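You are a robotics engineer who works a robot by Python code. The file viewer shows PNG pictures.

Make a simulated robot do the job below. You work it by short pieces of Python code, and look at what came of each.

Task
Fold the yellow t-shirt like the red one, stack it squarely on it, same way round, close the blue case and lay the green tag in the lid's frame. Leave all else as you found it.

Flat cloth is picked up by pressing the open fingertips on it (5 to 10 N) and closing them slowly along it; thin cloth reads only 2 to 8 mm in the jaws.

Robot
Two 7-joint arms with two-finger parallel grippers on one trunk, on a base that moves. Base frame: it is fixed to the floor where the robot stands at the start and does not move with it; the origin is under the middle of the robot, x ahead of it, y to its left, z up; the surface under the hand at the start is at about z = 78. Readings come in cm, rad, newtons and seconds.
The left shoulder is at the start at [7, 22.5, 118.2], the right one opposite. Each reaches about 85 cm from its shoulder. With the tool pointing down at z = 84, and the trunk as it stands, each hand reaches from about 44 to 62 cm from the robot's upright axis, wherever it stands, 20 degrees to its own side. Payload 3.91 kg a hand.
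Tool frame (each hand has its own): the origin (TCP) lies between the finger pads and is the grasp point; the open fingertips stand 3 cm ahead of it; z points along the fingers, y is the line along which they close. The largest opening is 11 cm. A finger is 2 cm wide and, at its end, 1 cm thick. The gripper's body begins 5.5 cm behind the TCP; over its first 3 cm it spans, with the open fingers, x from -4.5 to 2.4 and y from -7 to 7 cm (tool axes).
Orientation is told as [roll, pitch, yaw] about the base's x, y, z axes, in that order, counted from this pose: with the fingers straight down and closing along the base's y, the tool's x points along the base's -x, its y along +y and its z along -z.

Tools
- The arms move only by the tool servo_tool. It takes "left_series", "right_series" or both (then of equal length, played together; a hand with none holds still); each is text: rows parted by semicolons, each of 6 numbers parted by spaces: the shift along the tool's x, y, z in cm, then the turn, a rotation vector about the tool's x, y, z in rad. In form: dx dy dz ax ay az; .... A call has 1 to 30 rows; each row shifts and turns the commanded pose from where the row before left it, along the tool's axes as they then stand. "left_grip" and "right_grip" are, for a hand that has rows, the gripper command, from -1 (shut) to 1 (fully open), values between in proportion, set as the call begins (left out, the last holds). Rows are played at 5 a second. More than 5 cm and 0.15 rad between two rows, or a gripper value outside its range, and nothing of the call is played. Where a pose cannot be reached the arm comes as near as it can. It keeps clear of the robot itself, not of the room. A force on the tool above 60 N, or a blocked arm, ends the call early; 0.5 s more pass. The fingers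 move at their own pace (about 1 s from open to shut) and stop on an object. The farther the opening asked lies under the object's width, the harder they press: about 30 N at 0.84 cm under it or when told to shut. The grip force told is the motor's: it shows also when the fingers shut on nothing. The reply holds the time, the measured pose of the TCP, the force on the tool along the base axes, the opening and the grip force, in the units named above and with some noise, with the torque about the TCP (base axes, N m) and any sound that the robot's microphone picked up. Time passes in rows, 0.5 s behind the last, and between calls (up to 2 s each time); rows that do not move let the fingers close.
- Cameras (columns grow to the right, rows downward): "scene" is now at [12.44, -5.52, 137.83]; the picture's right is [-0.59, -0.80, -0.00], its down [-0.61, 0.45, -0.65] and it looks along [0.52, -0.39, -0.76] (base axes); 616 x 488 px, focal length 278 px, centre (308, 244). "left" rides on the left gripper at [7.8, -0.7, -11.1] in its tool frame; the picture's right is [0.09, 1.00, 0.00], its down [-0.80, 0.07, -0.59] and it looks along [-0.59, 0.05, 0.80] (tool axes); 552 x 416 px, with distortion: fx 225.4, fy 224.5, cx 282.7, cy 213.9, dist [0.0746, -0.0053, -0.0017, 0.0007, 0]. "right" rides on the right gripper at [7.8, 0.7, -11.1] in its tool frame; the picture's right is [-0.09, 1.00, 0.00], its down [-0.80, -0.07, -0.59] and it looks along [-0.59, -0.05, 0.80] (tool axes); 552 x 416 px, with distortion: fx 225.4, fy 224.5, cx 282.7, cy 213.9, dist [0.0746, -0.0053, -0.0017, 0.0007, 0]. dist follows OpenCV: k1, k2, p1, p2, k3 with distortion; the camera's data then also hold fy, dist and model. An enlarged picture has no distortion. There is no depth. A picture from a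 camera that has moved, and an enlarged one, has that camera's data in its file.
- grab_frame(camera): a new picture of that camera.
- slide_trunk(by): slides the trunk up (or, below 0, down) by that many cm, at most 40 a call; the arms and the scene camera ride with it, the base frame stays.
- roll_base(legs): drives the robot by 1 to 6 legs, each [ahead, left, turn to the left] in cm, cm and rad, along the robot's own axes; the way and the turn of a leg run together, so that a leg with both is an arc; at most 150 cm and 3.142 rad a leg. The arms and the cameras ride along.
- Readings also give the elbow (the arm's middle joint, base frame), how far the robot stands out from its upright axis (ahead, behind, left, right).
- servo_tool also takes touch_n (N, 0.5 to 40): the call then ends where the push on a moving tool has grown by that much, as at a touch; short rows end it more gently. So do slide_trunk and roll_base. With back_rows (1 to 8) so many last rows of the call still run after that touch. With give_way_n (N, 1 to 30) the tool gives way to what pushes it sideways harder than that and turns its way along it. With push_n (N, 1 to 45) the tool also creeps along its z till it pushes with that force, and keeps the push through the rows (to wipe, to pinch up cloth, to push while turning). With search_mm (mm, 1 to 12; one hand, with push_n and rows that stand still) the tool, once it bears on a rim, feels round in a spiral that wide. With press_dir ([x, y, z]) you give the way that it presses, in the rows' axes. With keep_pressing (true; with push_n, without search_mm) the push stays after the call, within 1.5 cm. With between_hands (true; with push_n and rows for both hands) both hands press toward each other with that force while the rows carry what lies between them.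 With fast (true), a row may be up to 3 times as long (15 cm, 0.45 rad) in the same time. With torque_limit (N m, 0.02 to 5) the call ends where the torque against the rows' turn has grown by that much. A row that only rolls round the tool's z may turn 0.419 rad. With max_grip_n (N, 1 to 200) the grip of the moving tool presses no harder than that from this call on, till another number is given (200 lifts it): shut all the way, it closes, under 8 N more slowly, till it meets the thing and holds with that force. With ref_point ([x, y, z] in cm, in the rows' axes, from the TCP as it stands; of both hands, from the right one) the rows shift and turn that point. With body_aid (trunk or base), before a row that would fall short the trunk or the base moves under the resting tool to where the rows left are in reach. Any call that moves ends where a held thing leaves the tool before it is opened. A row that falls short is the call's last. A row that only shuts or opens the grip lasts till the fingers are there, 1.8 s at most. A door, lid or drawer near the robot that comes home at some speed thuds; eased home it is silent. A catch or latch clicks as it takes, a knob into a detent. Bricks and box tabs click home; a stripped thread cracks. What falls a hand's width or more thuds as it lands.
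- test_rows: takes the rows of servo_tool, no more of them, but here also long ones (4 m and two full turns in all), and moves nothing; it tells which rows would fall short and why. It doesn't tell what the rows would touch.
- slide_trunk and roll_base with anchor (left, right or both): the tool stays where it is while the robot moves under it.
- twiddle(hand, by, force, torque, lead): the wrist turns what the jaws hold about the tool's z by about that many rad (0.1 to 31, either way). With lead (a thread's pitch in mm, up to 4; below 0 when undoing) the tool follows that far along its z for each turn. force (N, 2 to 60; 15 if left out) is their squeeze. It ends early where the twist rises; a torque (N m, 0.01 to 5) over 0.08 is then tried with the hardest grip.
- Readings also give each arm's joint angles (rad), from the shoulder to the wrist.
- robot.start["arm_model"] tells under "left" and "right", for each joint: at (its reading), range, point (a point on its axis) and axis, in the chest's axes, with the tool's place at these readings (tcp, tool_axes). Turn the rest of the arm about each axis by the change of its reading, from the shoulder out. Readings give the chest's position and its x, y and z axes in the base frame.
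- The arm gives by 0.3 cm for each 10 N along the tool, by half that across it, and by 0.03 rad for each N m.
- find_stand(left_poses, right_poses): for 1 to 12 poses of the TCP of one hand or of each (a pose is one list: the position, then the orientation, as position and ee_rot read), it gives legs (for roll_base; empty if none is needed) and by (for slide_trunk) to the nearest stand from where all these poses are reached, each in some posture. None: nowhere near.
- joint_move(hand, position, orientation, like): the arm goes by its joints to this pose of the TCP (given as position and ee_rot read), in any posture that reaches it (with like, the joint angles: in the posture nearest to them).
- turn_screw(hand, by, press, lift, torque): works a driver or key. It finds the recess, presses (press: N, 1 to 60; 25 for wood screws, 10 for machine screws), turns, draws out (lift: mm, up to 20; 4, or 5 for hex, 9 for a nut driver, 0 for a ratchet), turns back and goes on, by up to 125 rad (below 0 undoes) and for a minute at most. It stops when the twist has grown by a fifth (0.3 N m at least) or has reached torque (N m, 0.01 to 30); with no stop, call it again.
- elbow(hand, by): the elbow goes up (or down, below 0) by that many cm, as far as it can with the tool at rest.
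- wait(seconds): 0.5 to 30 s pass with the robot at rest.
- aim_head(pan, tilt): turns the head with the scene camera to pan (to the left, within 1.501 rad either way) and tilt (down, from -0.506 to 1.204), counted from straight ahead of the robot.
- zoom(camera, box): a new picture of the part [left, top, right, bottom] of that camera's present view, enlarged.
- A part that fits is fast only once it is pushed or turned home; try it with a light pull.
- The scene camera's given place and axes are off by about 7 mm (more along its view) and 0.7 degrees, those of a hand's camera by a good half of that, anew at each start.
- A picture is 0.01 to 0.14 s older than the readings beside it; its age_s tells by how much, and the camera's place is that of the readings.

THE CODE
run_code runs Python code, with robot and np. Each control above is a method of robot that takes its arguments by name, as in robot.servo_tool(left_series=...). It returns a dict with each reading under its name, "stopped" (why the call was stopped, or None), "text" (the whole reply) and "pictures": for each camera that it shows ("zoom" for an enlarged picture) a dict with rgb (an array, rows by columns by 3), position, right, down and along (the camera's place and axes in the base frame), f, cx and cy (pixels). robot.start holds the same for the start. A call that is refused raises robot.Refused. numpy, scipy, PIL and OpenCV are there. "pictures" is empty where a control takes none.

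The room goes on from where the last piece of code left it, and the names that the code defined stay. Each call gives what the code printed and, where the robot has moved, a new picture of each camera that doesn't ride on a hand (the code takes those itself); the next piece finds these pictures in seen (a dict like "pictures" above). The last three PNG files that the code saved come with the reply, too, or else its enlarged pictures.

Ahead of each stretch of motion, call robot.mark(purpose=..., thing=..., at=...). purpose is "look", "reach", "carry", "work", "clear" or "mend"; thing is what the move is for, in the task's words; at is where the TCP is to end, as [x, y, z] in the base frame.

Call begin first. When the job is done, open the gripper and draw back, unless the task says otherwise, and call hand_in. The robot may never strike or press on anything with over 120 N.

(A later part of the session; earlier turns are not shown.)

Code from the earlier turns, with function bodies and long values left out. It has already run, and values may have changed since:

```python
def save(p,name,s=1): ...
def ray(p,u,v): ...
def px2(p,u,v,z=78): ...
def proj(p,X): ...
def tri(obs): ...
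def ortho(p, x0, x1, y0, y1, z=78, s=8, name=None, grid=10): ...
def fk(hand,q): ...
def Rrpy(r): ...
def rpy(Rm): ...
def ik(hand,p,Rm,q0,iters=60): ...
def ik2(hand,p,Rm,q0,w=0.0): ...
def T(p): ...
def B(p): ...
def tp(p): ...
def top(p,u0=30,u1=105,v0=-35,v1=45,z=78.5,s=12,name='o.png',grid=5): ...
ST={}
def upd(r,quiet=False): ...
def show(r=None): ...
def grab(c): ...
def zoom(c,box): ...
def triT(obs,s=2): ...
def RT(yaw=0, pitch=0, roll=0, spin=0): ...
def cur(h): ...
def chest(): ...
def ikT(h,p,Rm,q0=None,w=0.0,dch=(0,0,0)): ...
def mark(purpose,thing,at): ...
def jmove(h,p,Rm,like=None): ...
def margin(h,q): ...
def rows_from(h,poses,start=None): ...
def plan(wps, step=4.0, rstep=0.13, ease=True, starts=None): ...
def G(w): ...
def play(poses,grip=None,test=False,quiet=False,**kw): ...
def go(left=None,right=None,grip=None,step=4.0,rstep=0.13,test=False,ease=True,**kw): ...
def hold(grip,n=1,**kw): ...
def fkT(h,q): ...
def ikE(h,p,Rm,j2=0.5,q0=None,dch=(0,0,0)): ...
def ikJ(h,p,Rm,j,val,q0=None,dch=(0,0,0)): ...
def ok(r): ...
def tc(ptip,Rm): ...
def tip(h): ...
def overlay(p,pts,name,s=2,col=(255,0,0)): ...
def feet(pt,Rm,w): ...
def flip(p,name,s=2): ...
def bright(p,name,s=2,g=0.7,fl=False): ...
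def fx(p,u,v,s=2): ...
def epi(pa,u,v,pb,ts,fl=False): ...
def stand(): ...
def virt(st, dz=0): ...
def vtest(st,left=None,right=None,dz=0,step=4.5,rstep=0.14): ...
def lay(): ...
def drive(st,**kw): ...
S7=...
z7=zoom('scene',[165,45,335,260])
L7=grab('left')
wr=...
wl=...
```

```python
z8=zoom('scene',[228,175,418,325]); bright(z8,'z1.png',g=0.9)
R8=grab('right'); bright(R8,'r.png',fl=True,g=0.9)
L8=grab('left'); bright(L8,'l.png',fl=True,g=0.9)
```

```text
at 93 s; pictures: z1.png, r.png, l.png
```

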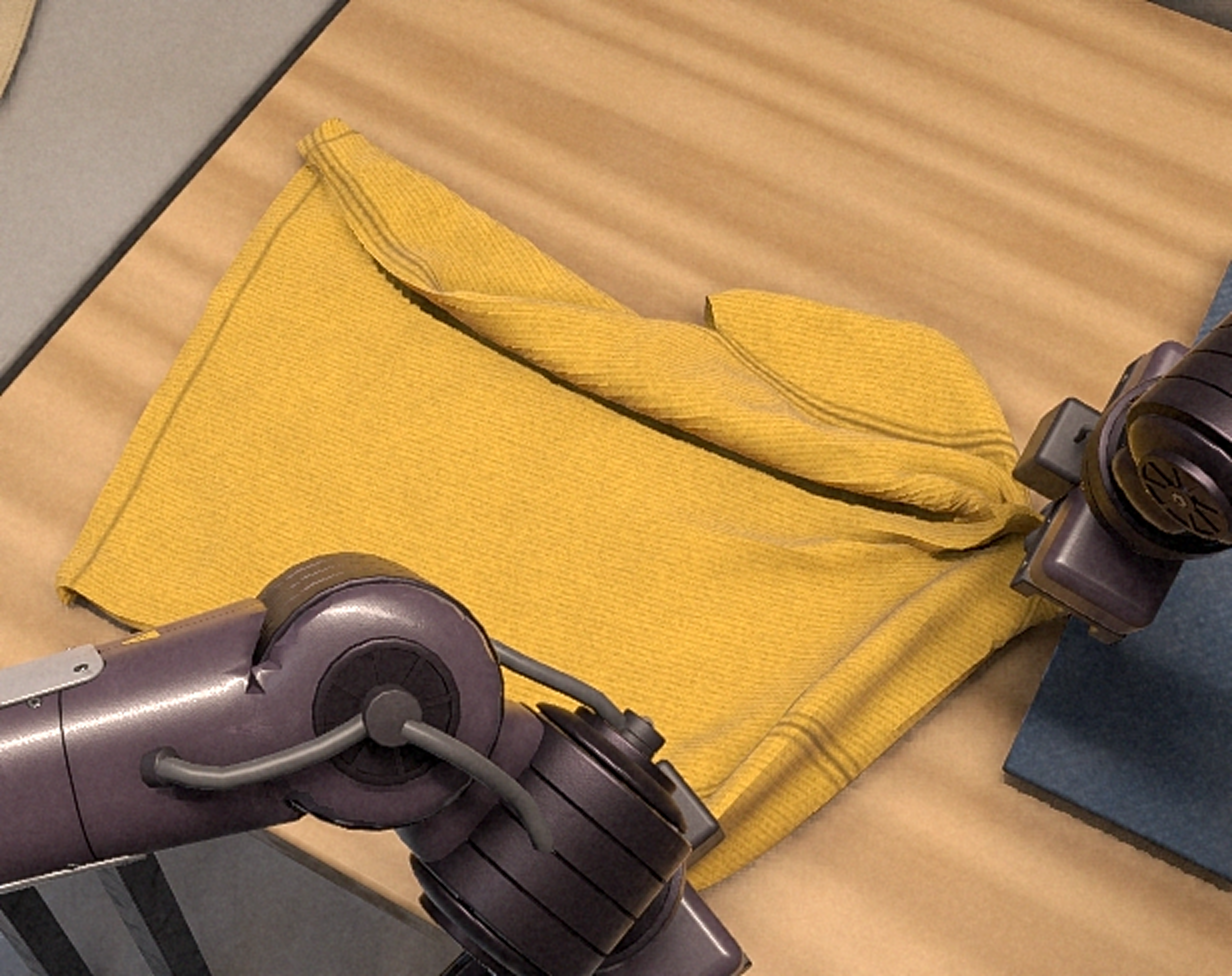

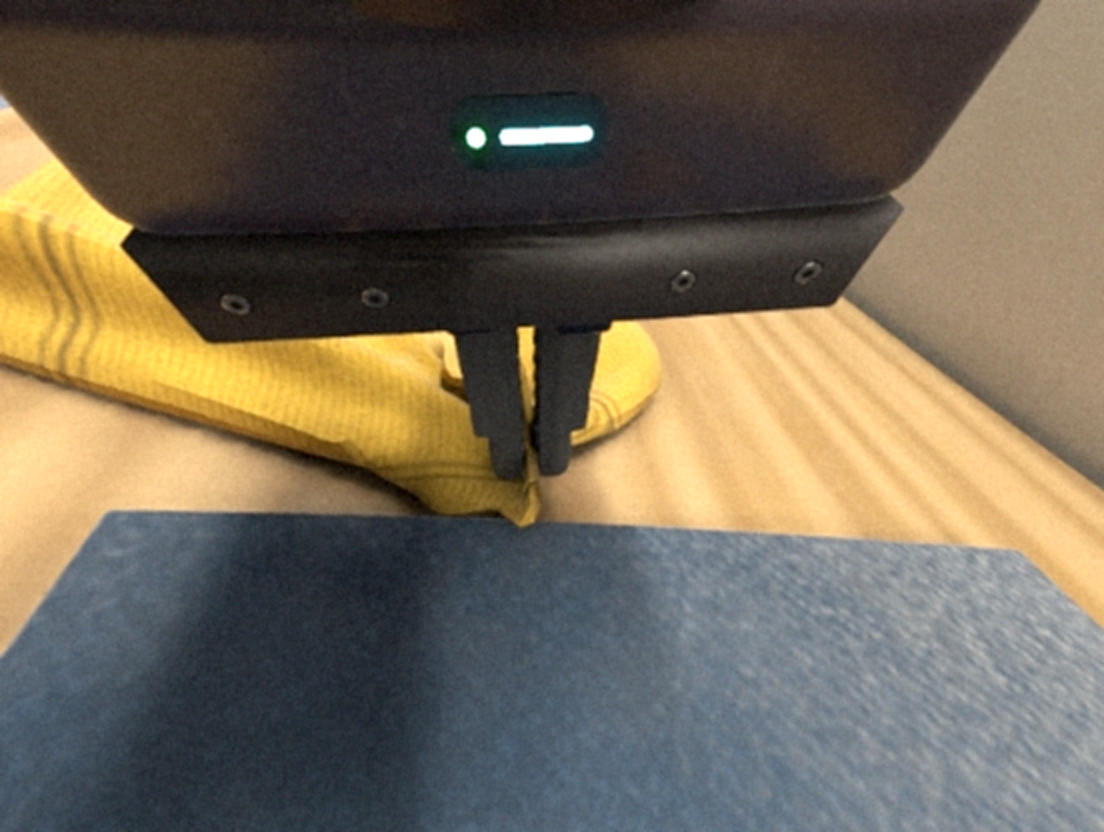

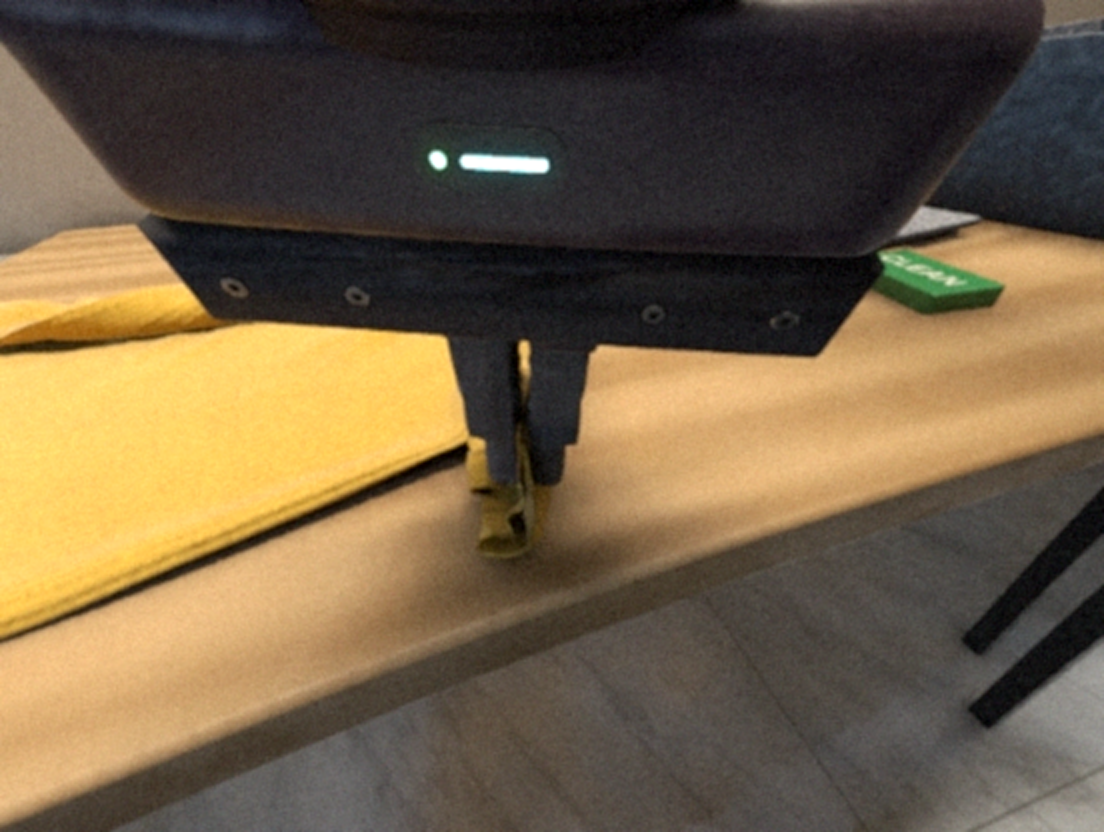

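```python
wl=[tc([41.5,-5,80.6],RT(-5,-18,0,-18)),tc([41,-4,87],RT(-3,-22,0,-16)),tc([44,10,92],RT(10,-30,0,0)),tc([48,24,93],RT(20,-35,0,0))]
wr=[tc([66.5,-13.7,80.9],RT(35,-20,0,55)),tc([66.5,-14.5,87],RT(33,-24,0,50)),tc([65,-18,91],RT(30,-30,0,25)),tc([63,-21,93],RT(28,-35,0,0))]
if ok(go(left=wl,right=wr,test=True)):
    mark('clear','yellow t-shirt',wr[-1][0])
    hold({'left':5,'right':5},1)
    go(left=wl,right=wr)
    z9=zoom('scene',[228,175,418,325]); bright(z9,'z1.png',g=0.9)
    top(z9,35,90,-22,36,78.7,17,'o.png')
```

```text
11 rows: every row is in reach
l T [41.   -4.97 82.8 ] rpyT [  5.7 -16.7 -23.9] F [0.4, -3.1, 0.1] w 4.97 gf 0.0 q [ 0.6   0.36 -1.35  1.68 -0.94 -1.01  1.38]
r T [ 65.88 -14.08  83.02] rpyT [-16.7 -11.4  91.7] F [-1.4, 1.3, -0.7] w 5.02 gf 0.2 q [ 0.09  0.26 -0.05  1.51 -0.67 -1.14 -0.3 ]
clock: 94.2 | left joints allow a turn about the tool's z of: [5.411, -4.014] | right joints allow a turn about the tool's z of: [2.094, -4.363] | robot x, y, heading: [0.71, -20.74, 0.152] | chest position: [0.99, -20.91, 132.25] | stopped: None
l T [46.24 23.47 95.43] rpyT [ -0.1 -34.9  20.2] F [-0.8, -3.4, -0.1] w 4.97 gf 0.2 q [ 0.56  0.83 -0.81  1.84 -0.87 -0.83  1.65]
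r T [ 61.43 -21.76  95.44] rpyT [ -0.4 -35.1  28. ] F [-1.6, 0.0, 0.8] w 5.02 gf 0.1 q [-0.27 -0.13  0.35  2.16 -0.5  -1.23  0.19]
clock: 97.6 | left joints allow a turn about the tool's z of: [5.411, -3.316] | right joints allow a turn about the tool's z of: [0.0, -4.887] | robot x, y, heading: [0.71, -20.74, 0.152] | chest position: [0.9, -20.76, 132.14] | stopped: None
at 98 s; pictures: scene, z1.png, o.png
```

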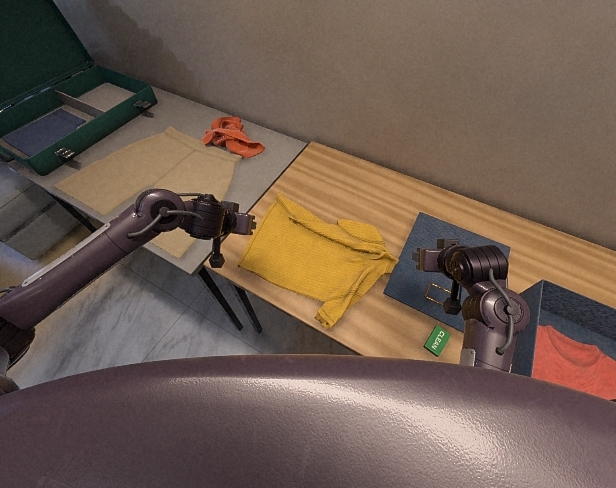

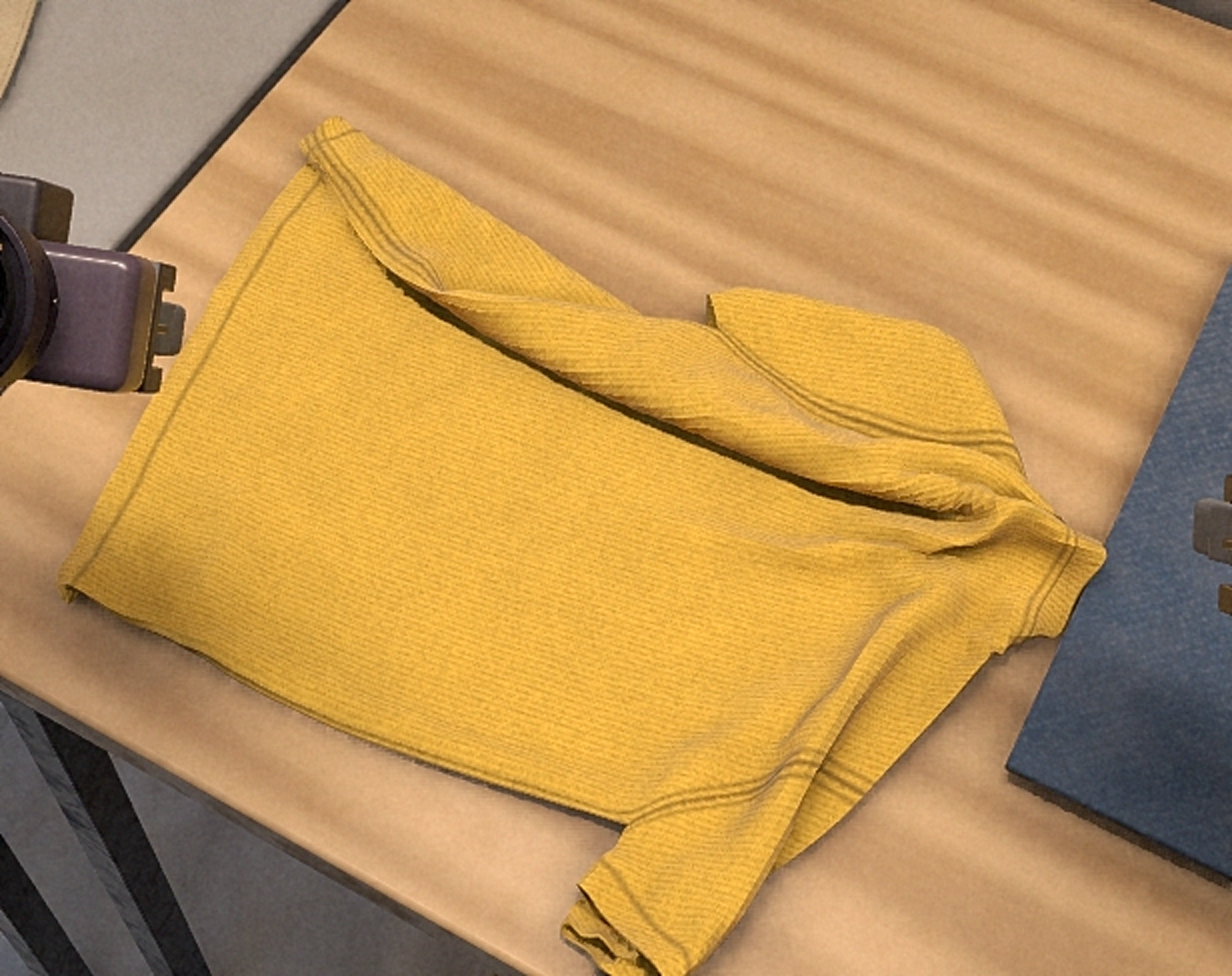

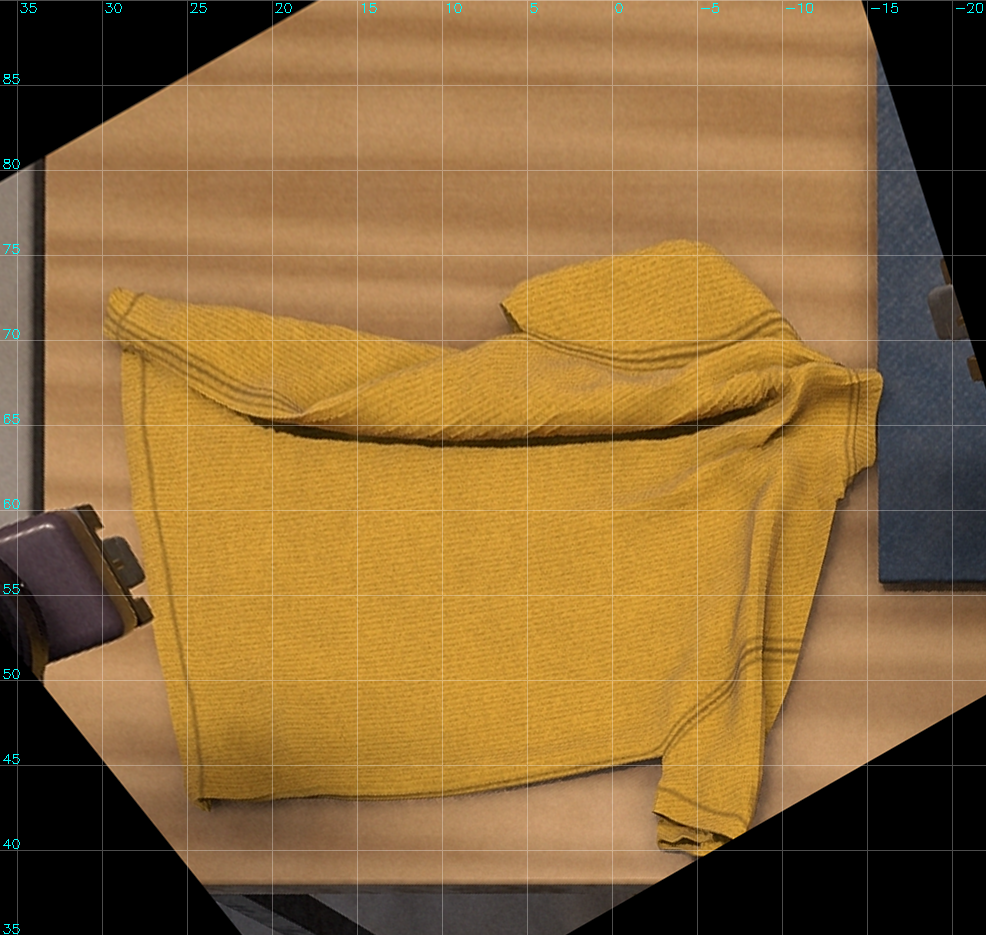

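```python
mark('reach','yellow t-shirt',[71,28,93])
drive([17.5,3,7.5])
zA=zoom('scene',[180,165,440,370]); bright(zA,'z1.png',g=0.9)
LA=grab('left'); bright(LA,'l.png',fl=True,g=0.9)
RA=grab('right'); bright(RA,'r.png',fl=True,g=0.9)
```

```text
l T [69.43 27.22 95.45] rpyT [ -0.2 -35.   -2.4] F [-2.4, -3.0, -1.1] w 4.97 gf 0.2 q [ 0.56  0.83 -0.81  1.84 -0.88 -0.83  1.65]
r T [ 66.01 -20.36  95.44] rpyT [ -0.4 -35.1   5.4] F [-2.3, 1.4, -1.4] w 5.02 gf 0.1 q [-0.27 -0.13  0.35  2.16 -0.5  -1.23  0.19]
clock: 100.0 | robot x, y, heading: [17.24, -4.24, -0.243] | chest position: [17.77, -4.07, 132.14] | stopped: None
stand [17.61  2.25  7.18]
at 100 s; pictures: scene, z1.png, l.png, r.png
```

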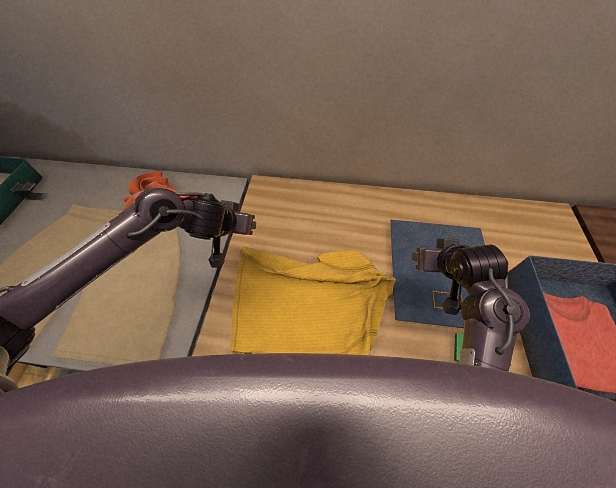

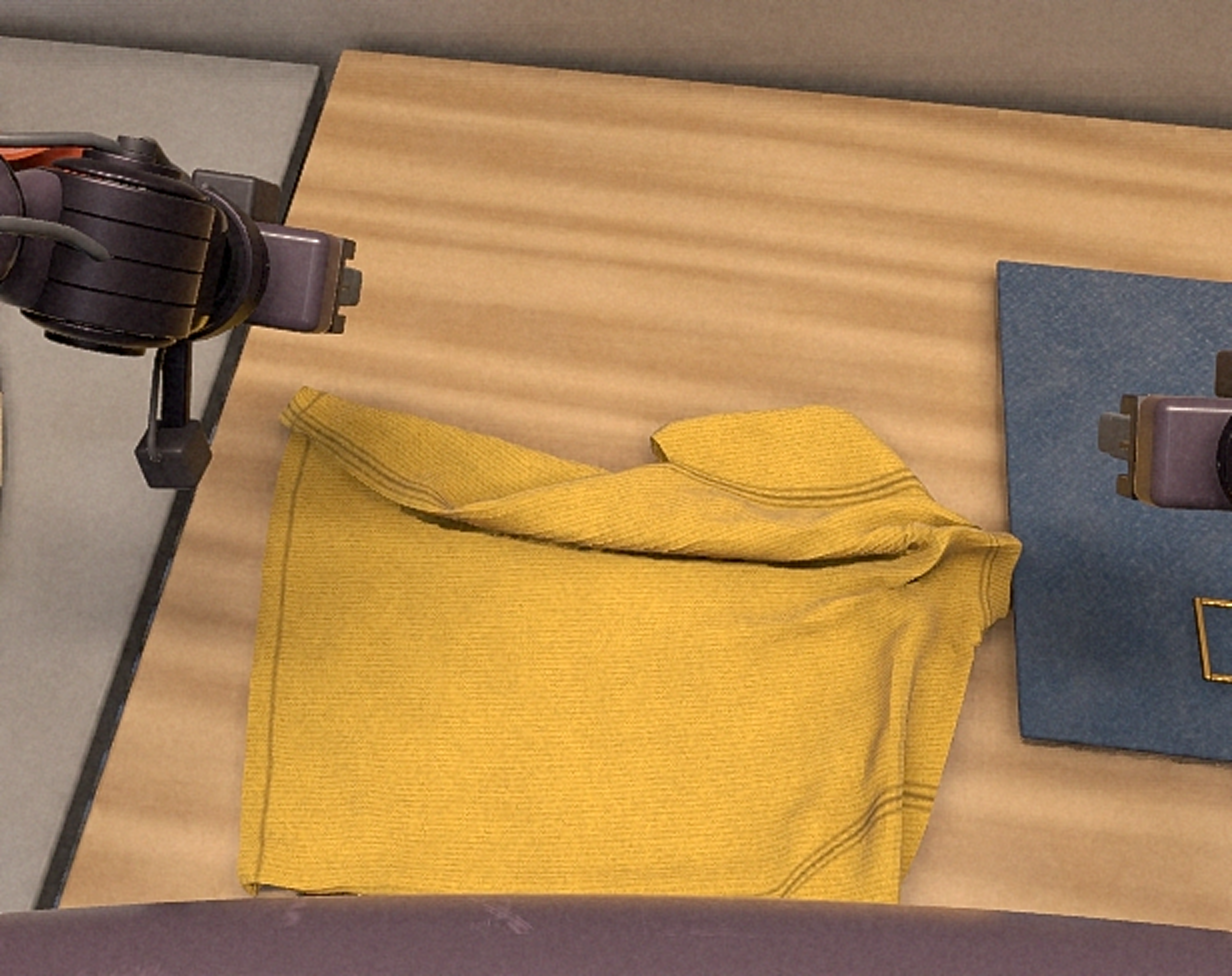

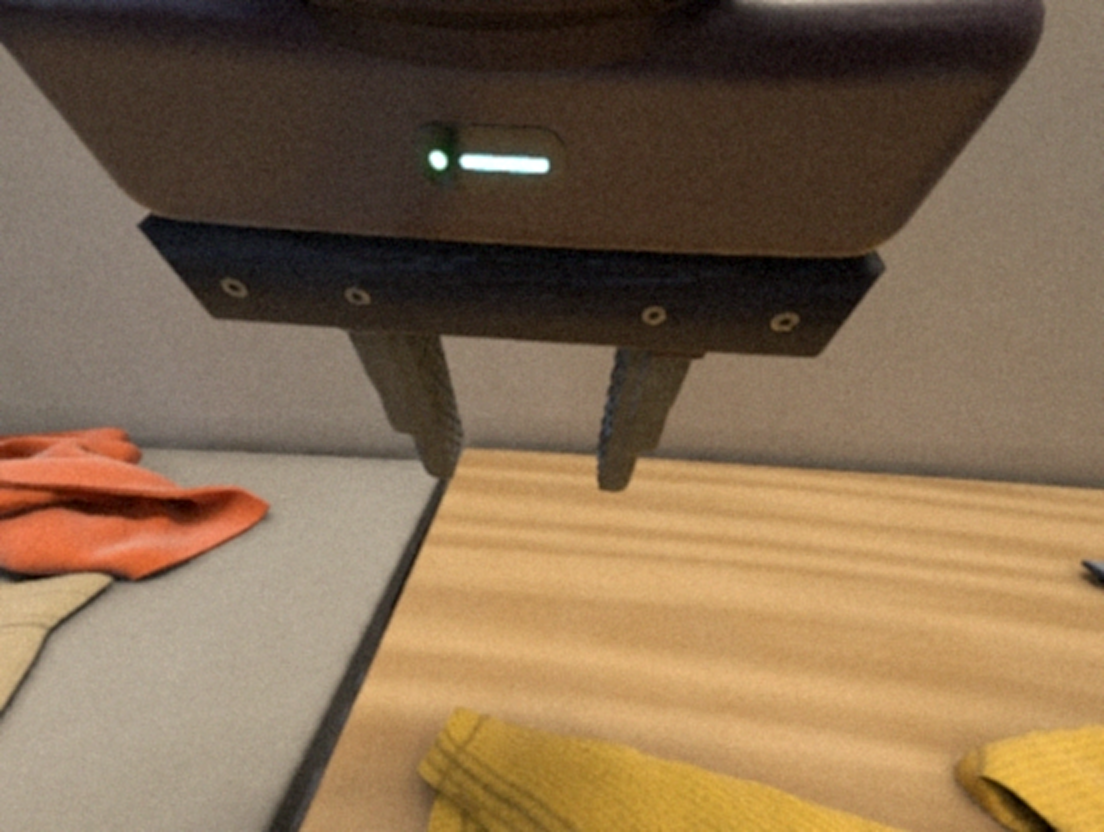

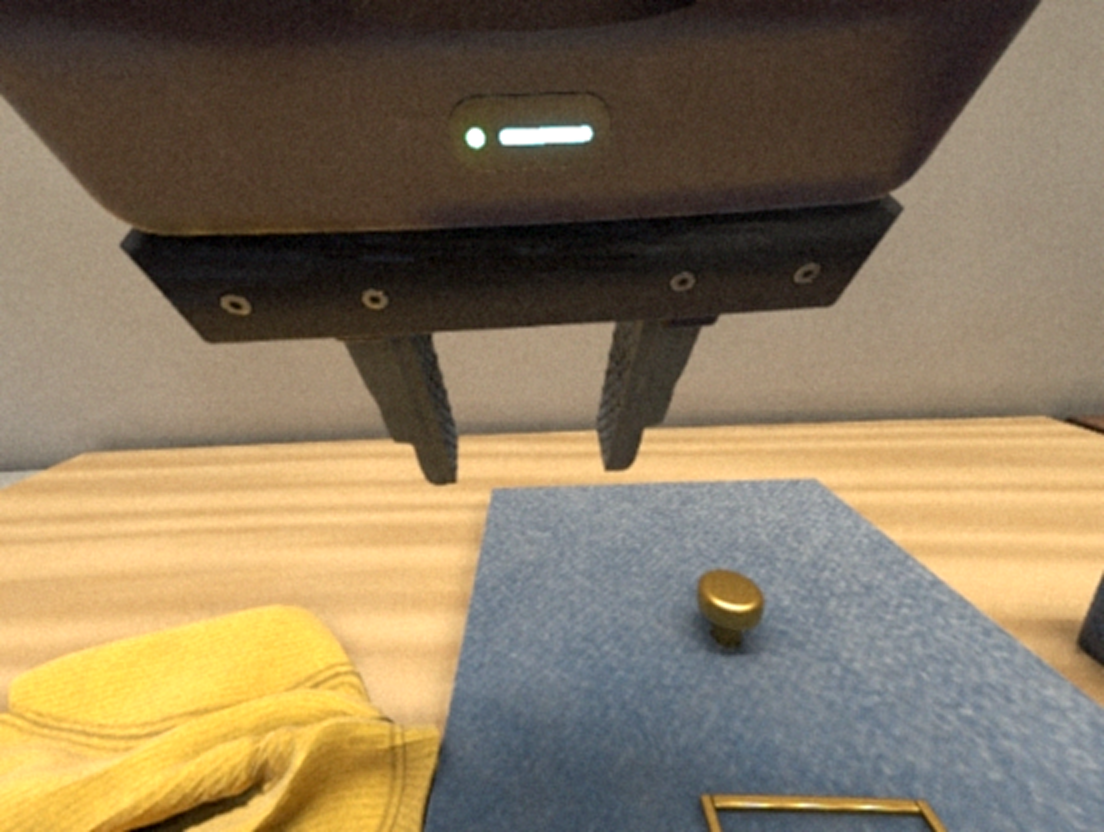

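```python
a=zoom('left',[0,0,110,85]); bright(a,'z1.png',fl=True,g=0.9)
b=zoom('scene',[305,240,400,305]); bright(b,'z2.png',g=0.9)
top(zA,42,90,-22,36,78.9,17,'o.png');
```

```text
at 100 s; pictures: z1.png, z2.png, o.png
```

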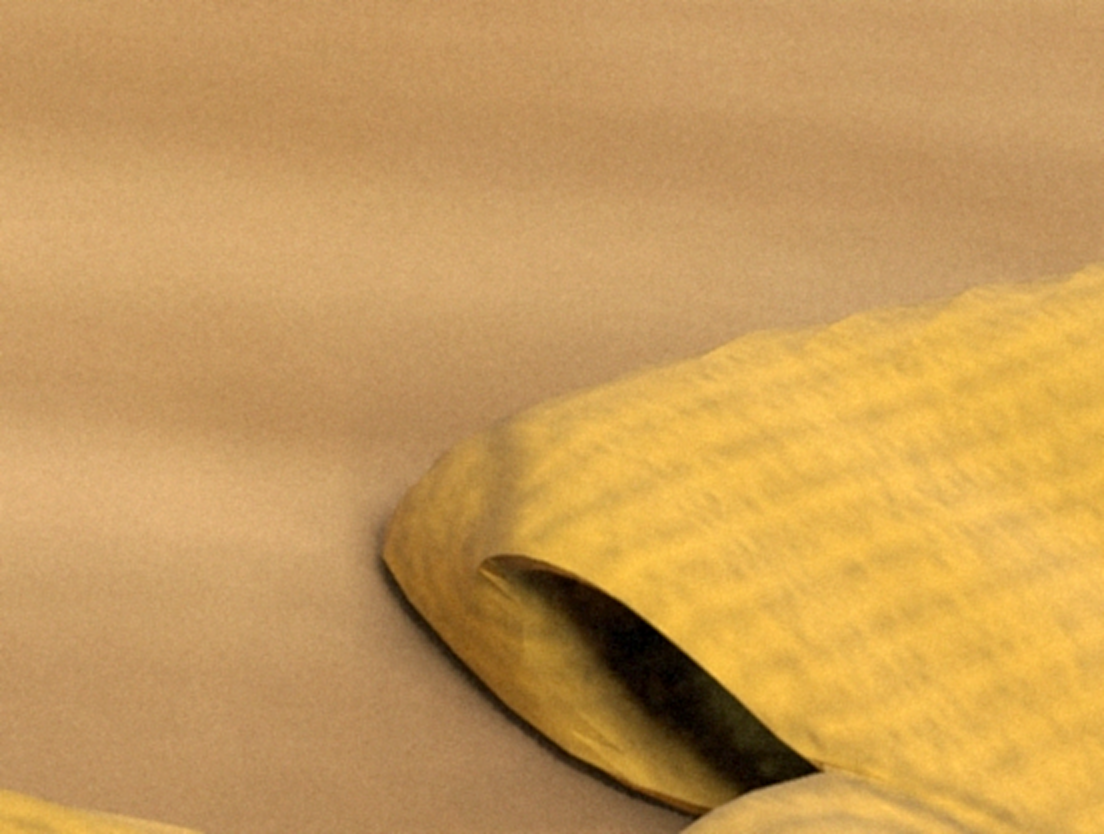

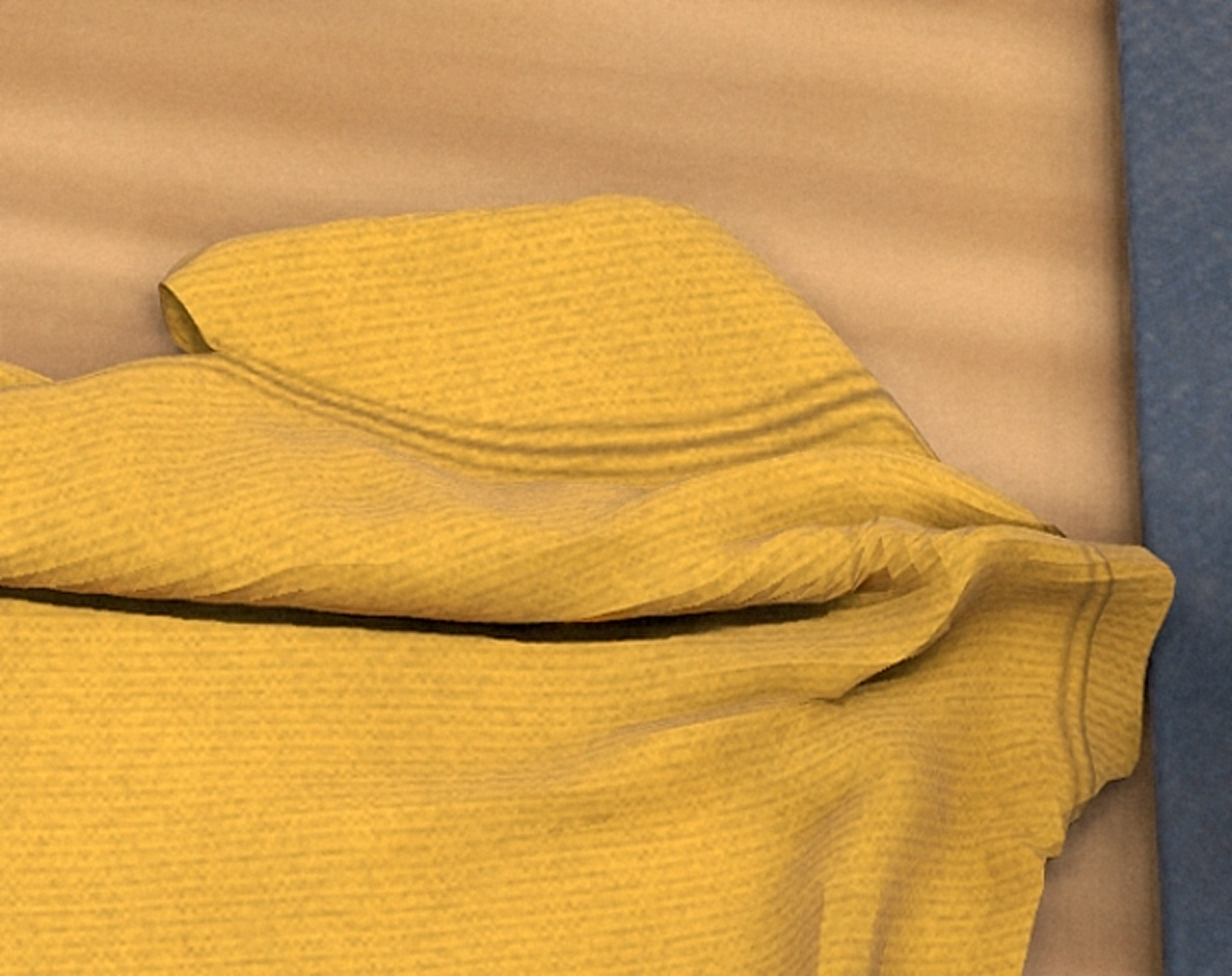

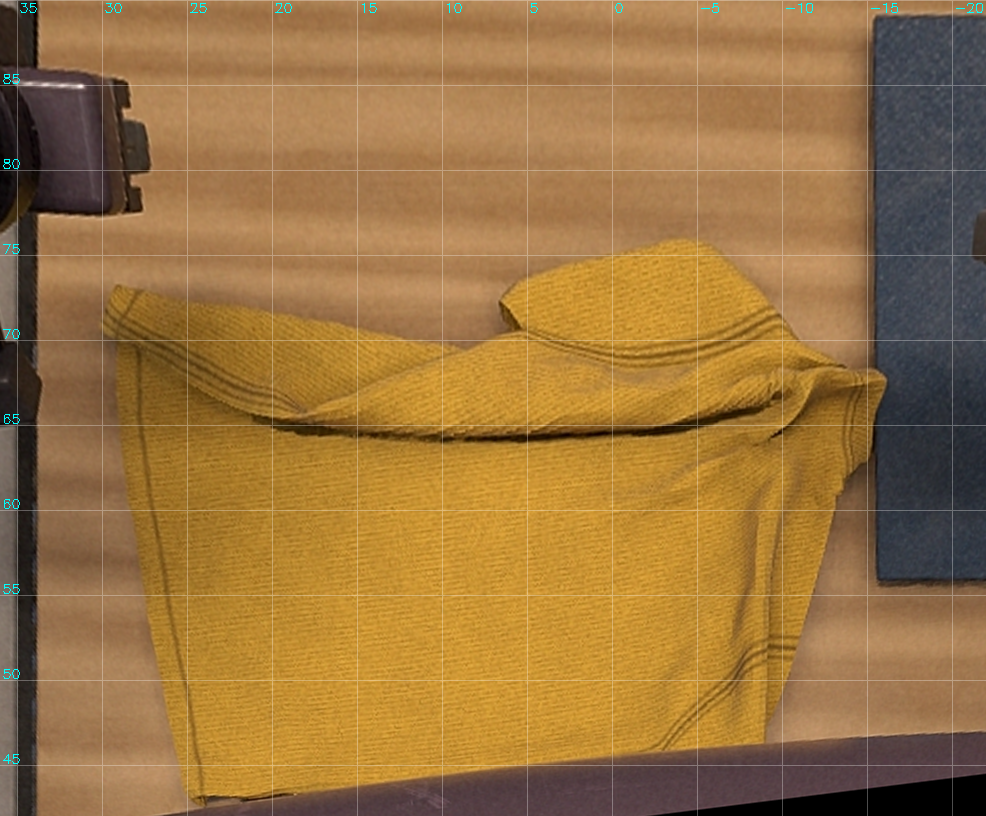

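```python
gR=np.array([74.0,-3.0,78.4]); RgR=RT(15,0,0,90)
wr=[tc([72,-10,89],RT(12,-18,0,50)),tc(gR+[0,0,4],RgR)]
wl=[tc([72,27,90],RT(5,-20,0,-45)),tc([72,27,87],RT(8,-6,0,-90))]
if ok(go(left=wl,right=wr,test=True)):
    mark('reach','yellow t-shirt',wr[-1][0])
    go(left=wl,right=wr)
    a=zoom('right',[150,40,420,250]); overlay(a,feet(gR+[0,0,0.4],RgR,5.0),'z1.png')
```

```text
16 rows: every row is in reach
l T [71.66 26.95 90.05] rpyT [  6.1  -0.1 -81.9] F [-0.7, -1.3, 0.0] w 4.97 gf 0.1 q [ 1.05  0.5  -1.2   1.18 -1.37 -0.51  0.53]
r T [73.98 -3.05 85.44] rpyT [  0.1   0.2 105. ] F [-0.1, 0.4, 1.4] w 5.02 gf 0.1 q [ 0.48 -0.03 -0.07  1.09 -0.99 -1.57 -0.64]
clock: 103.6 | left joints allow a turn about the tool's z of: [4.189, -2.618] | right joints allow a turn about the tool's z of: [4.363, -3.142] | robot x, y, heading: [17.23, -4.24, -0.243] | chest position: [17.95, -4.12, 132.17] | stopped: None
at 104 s; pictures: scene, z1.png
```

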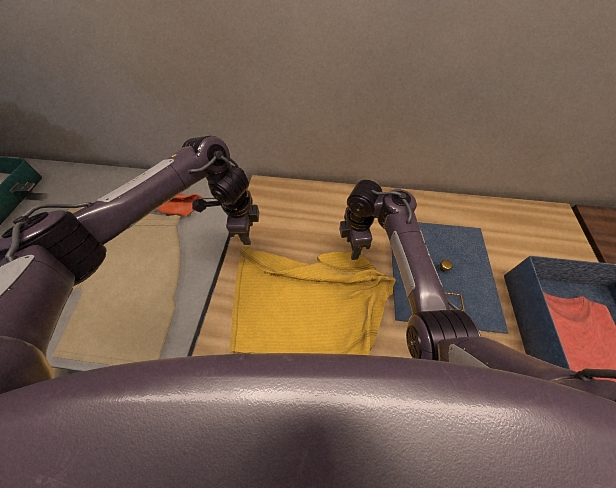

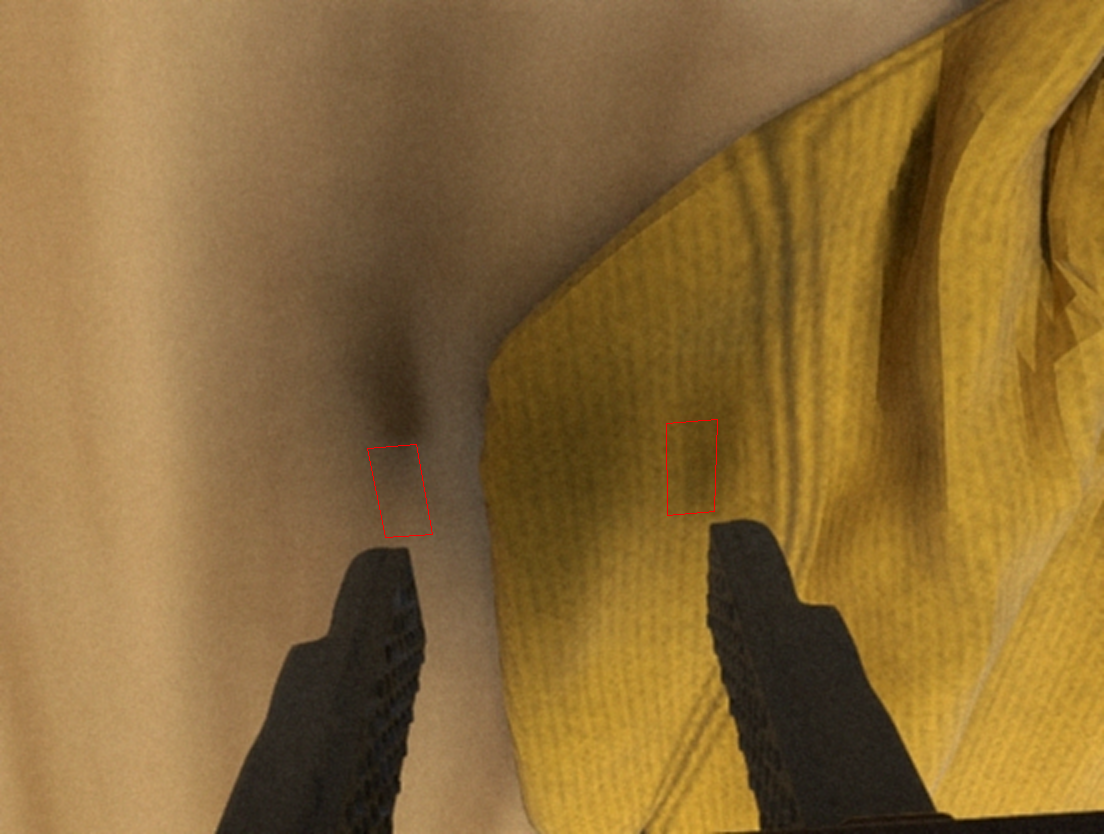

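```python
def pinch(targets,push=6,zpre=1.6,n=5,grip=None):
    # targets {hand:(tip point on the table,R)}
    go(**{h:[tc(np.array(p)+[0,0,zpre],Rm)] for h,(p,Rm) in targets.items()},step=2.5,quiet=True,grip=grip)
    go(**{h:[tc(np.array(p)+[0,0,0.15],Rm)] for h,(p,Rm) in targets.items()},step=0.6,ease=False,quiet=True,touch_n=6)
    a={h+'_series':'; '.join(['0 0 0 0 0 0']*2) for h in targets}
    upd(robot.servo_tool(**a,push_n=push),True)
    print('down',{h:(tip(h),ST[h+'_wrist_force']) for h in targets})
    hold({h:0 for h in targets},n,push_n=push,max_grip_n=30)
    print('tips',{h:tip(h) for h in targets})
mark('work','yellow t-shirt',gR+[0,0,3])
pinch({'right':(gR,RgR)})
a=zoom('right',[150,40,420,250]); save(a,'z1.png',2)
```

```text
down {'right': (array([74.03, -3.03, 78.49]), [-0.3, 1.2, 4.1])}
l T [71.66 26.95 90.04] rpyT [  6.1  -0.1 -81.8] F [-0.4, -1.1, 0.2] w 4.97 gf 0.0 q [ 1.05  0.5  -1.2   1.17 -1.37 -0.51  0.53]
r T [74.03 -3.   81.44] rpyT [ -0.2   0.  105. ] F [-1.1, 0.9, 5.6] w 0.47 gf 9.7 q [ 0.51  0.04 -0.22  0.97 -0.88 -1.39 -0.66]
clock: 112.1 | right joints allow a turn about the tool's z of: [2.967, -4.014] | robot x, y, heading: [17.23, -4.24, -0.243] | chest position: [17.88, -4.11, 132.17] | stopped: None
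tips {'right': array([74.04, -3.  , 78.44])}
at 112 s; pictures: scene, z1.png
```

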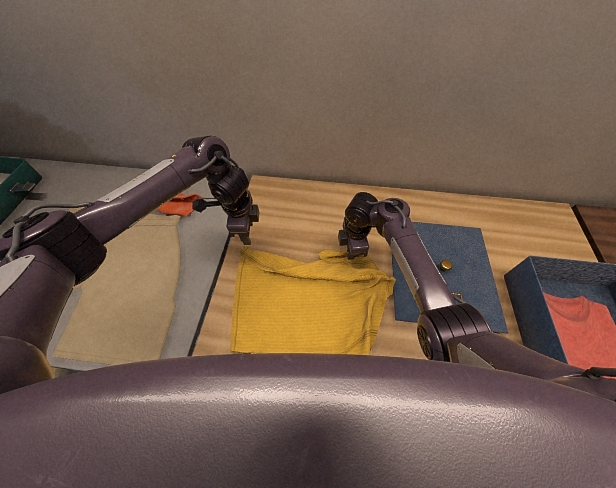

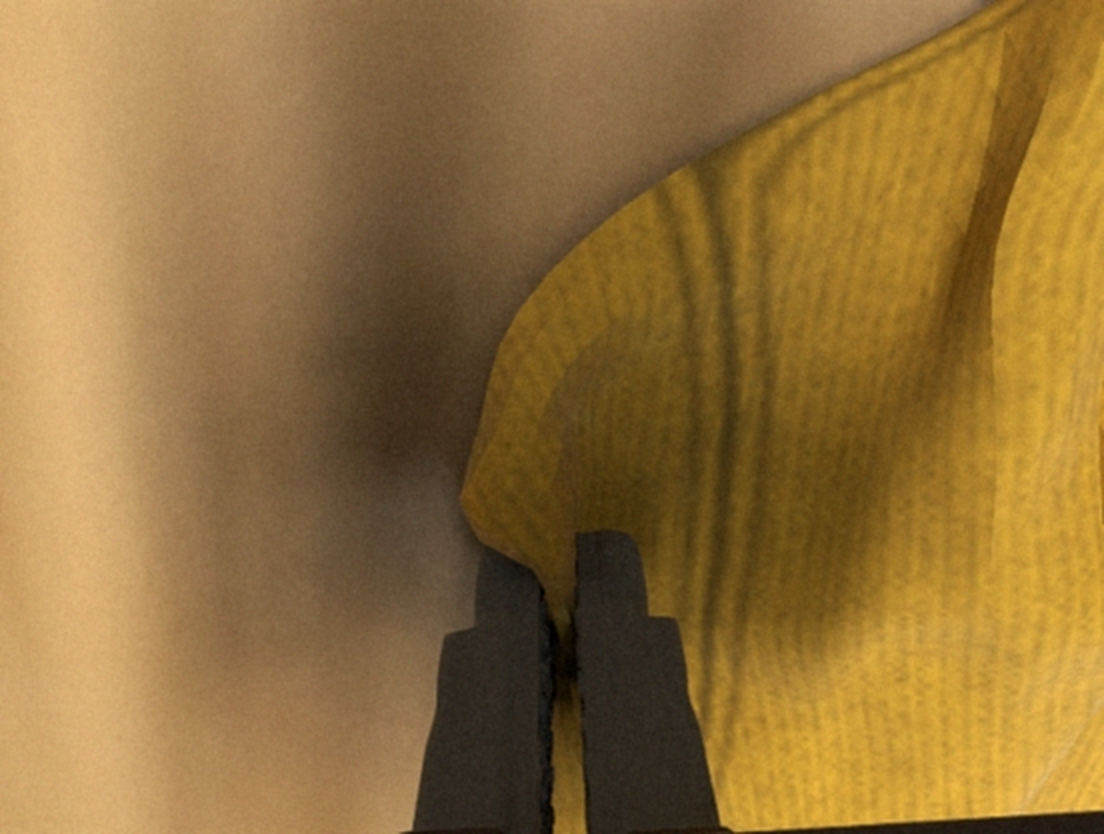

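```python
wr=[tc([75.5,-2.9,81.5],RT(14,-7,0,90)),tc([79.5,-2.6,82.5],RT(12,-20,0,90)),tc([82.3,-2.4,80.2],RT(10,-30,0,90))]
if ok(go(right=wr,step=2,test=True)):
    mark('work','yellow t-shirt',wr[-1][0])
    go(right=wr,step=2)
    zB=zoom('scene',[200,200,420,370]); bright(zB,'z1.png',g=0.9)
    top(zB,42,92,-22,36,78.9,17,'o.png')
```

```text
7 rows: every row is in reach
l T [71.68 26.92 90.04] rpyT [  6.1  -0.1 -81.8] F [-1.1, -1.3, 0.4] w 4.97 gf 0.1 q [ 1.05  0.5  -1.2   1.17 -1.37 -0.51  0.53]
r T [80.81 -2.62 82.58] rpyT [-29.8   0.2 100.3] F [-1.8, 1.3, 0.1] w 0.44 gf 9.7 q [ 0.47  0.3  -0.66  1.19 -0.36 -0.92 -0.63]
clock: 114.1 | right joints allow a turn about the tool's z of: [1.92, -4.014] | robot x, y, heading: [17.23, -4.24, -0.243] | chest position: [17.94, -4.16, 132.17] | stopped: None
at 114 s; pictures: scene, z1.png, o.png
```

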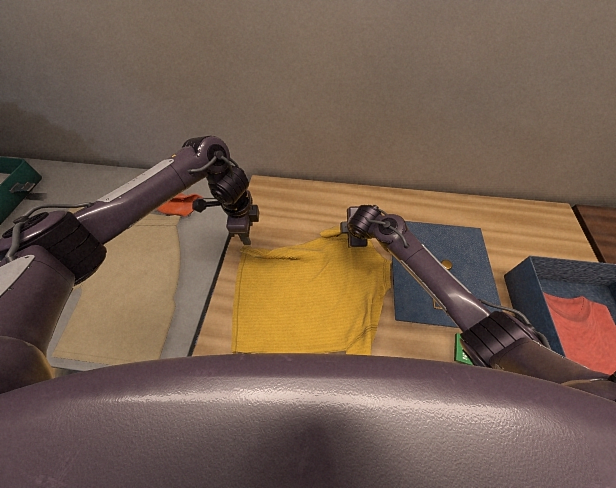

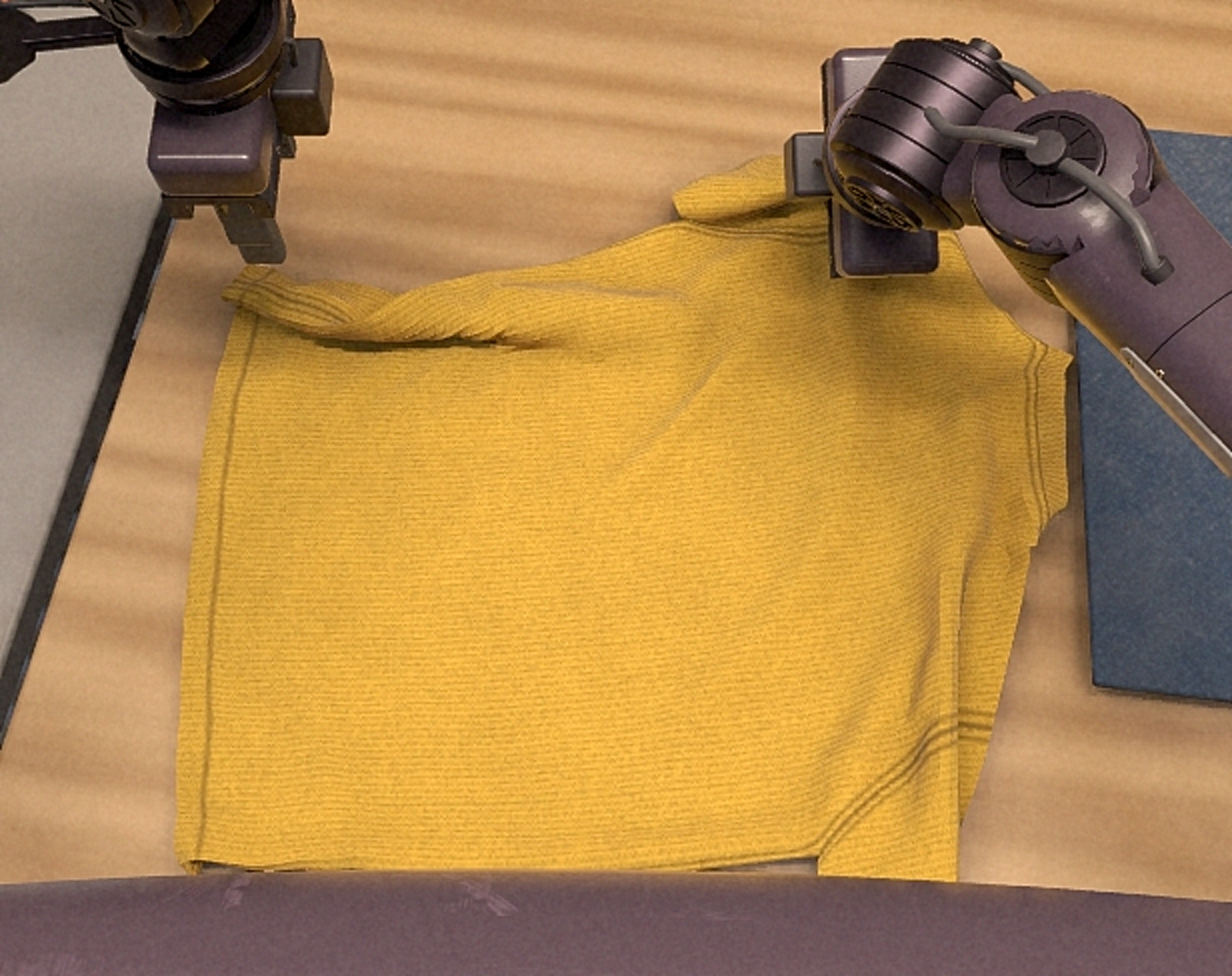

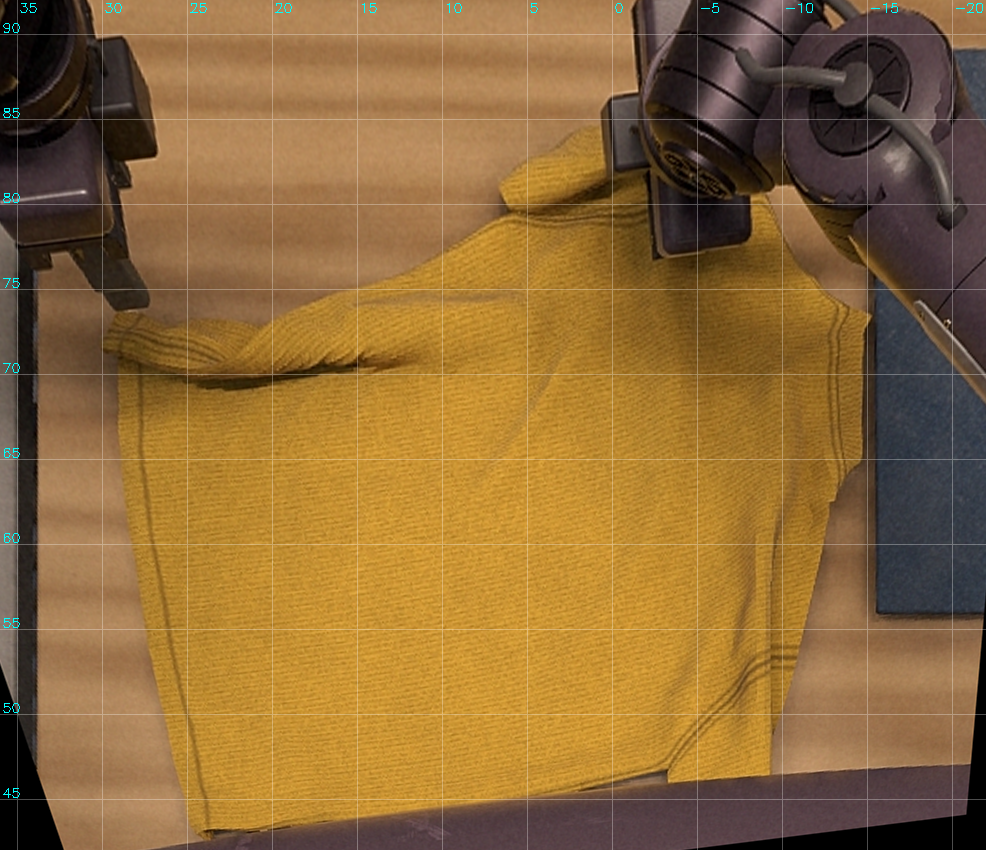

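```python
aL=zoom('left',[170,40,400,215]); bright(aL,'z1.png',g=0.9)
bS=zoom('scene',[230,235,300,275]); bright(bS,'z2.png',g=0.9)
top(aL,64,80,14,34,79.0,45,'o.png',2);
```

```text
at 114 s; pictures: z1.png, z2.png, o.png
```

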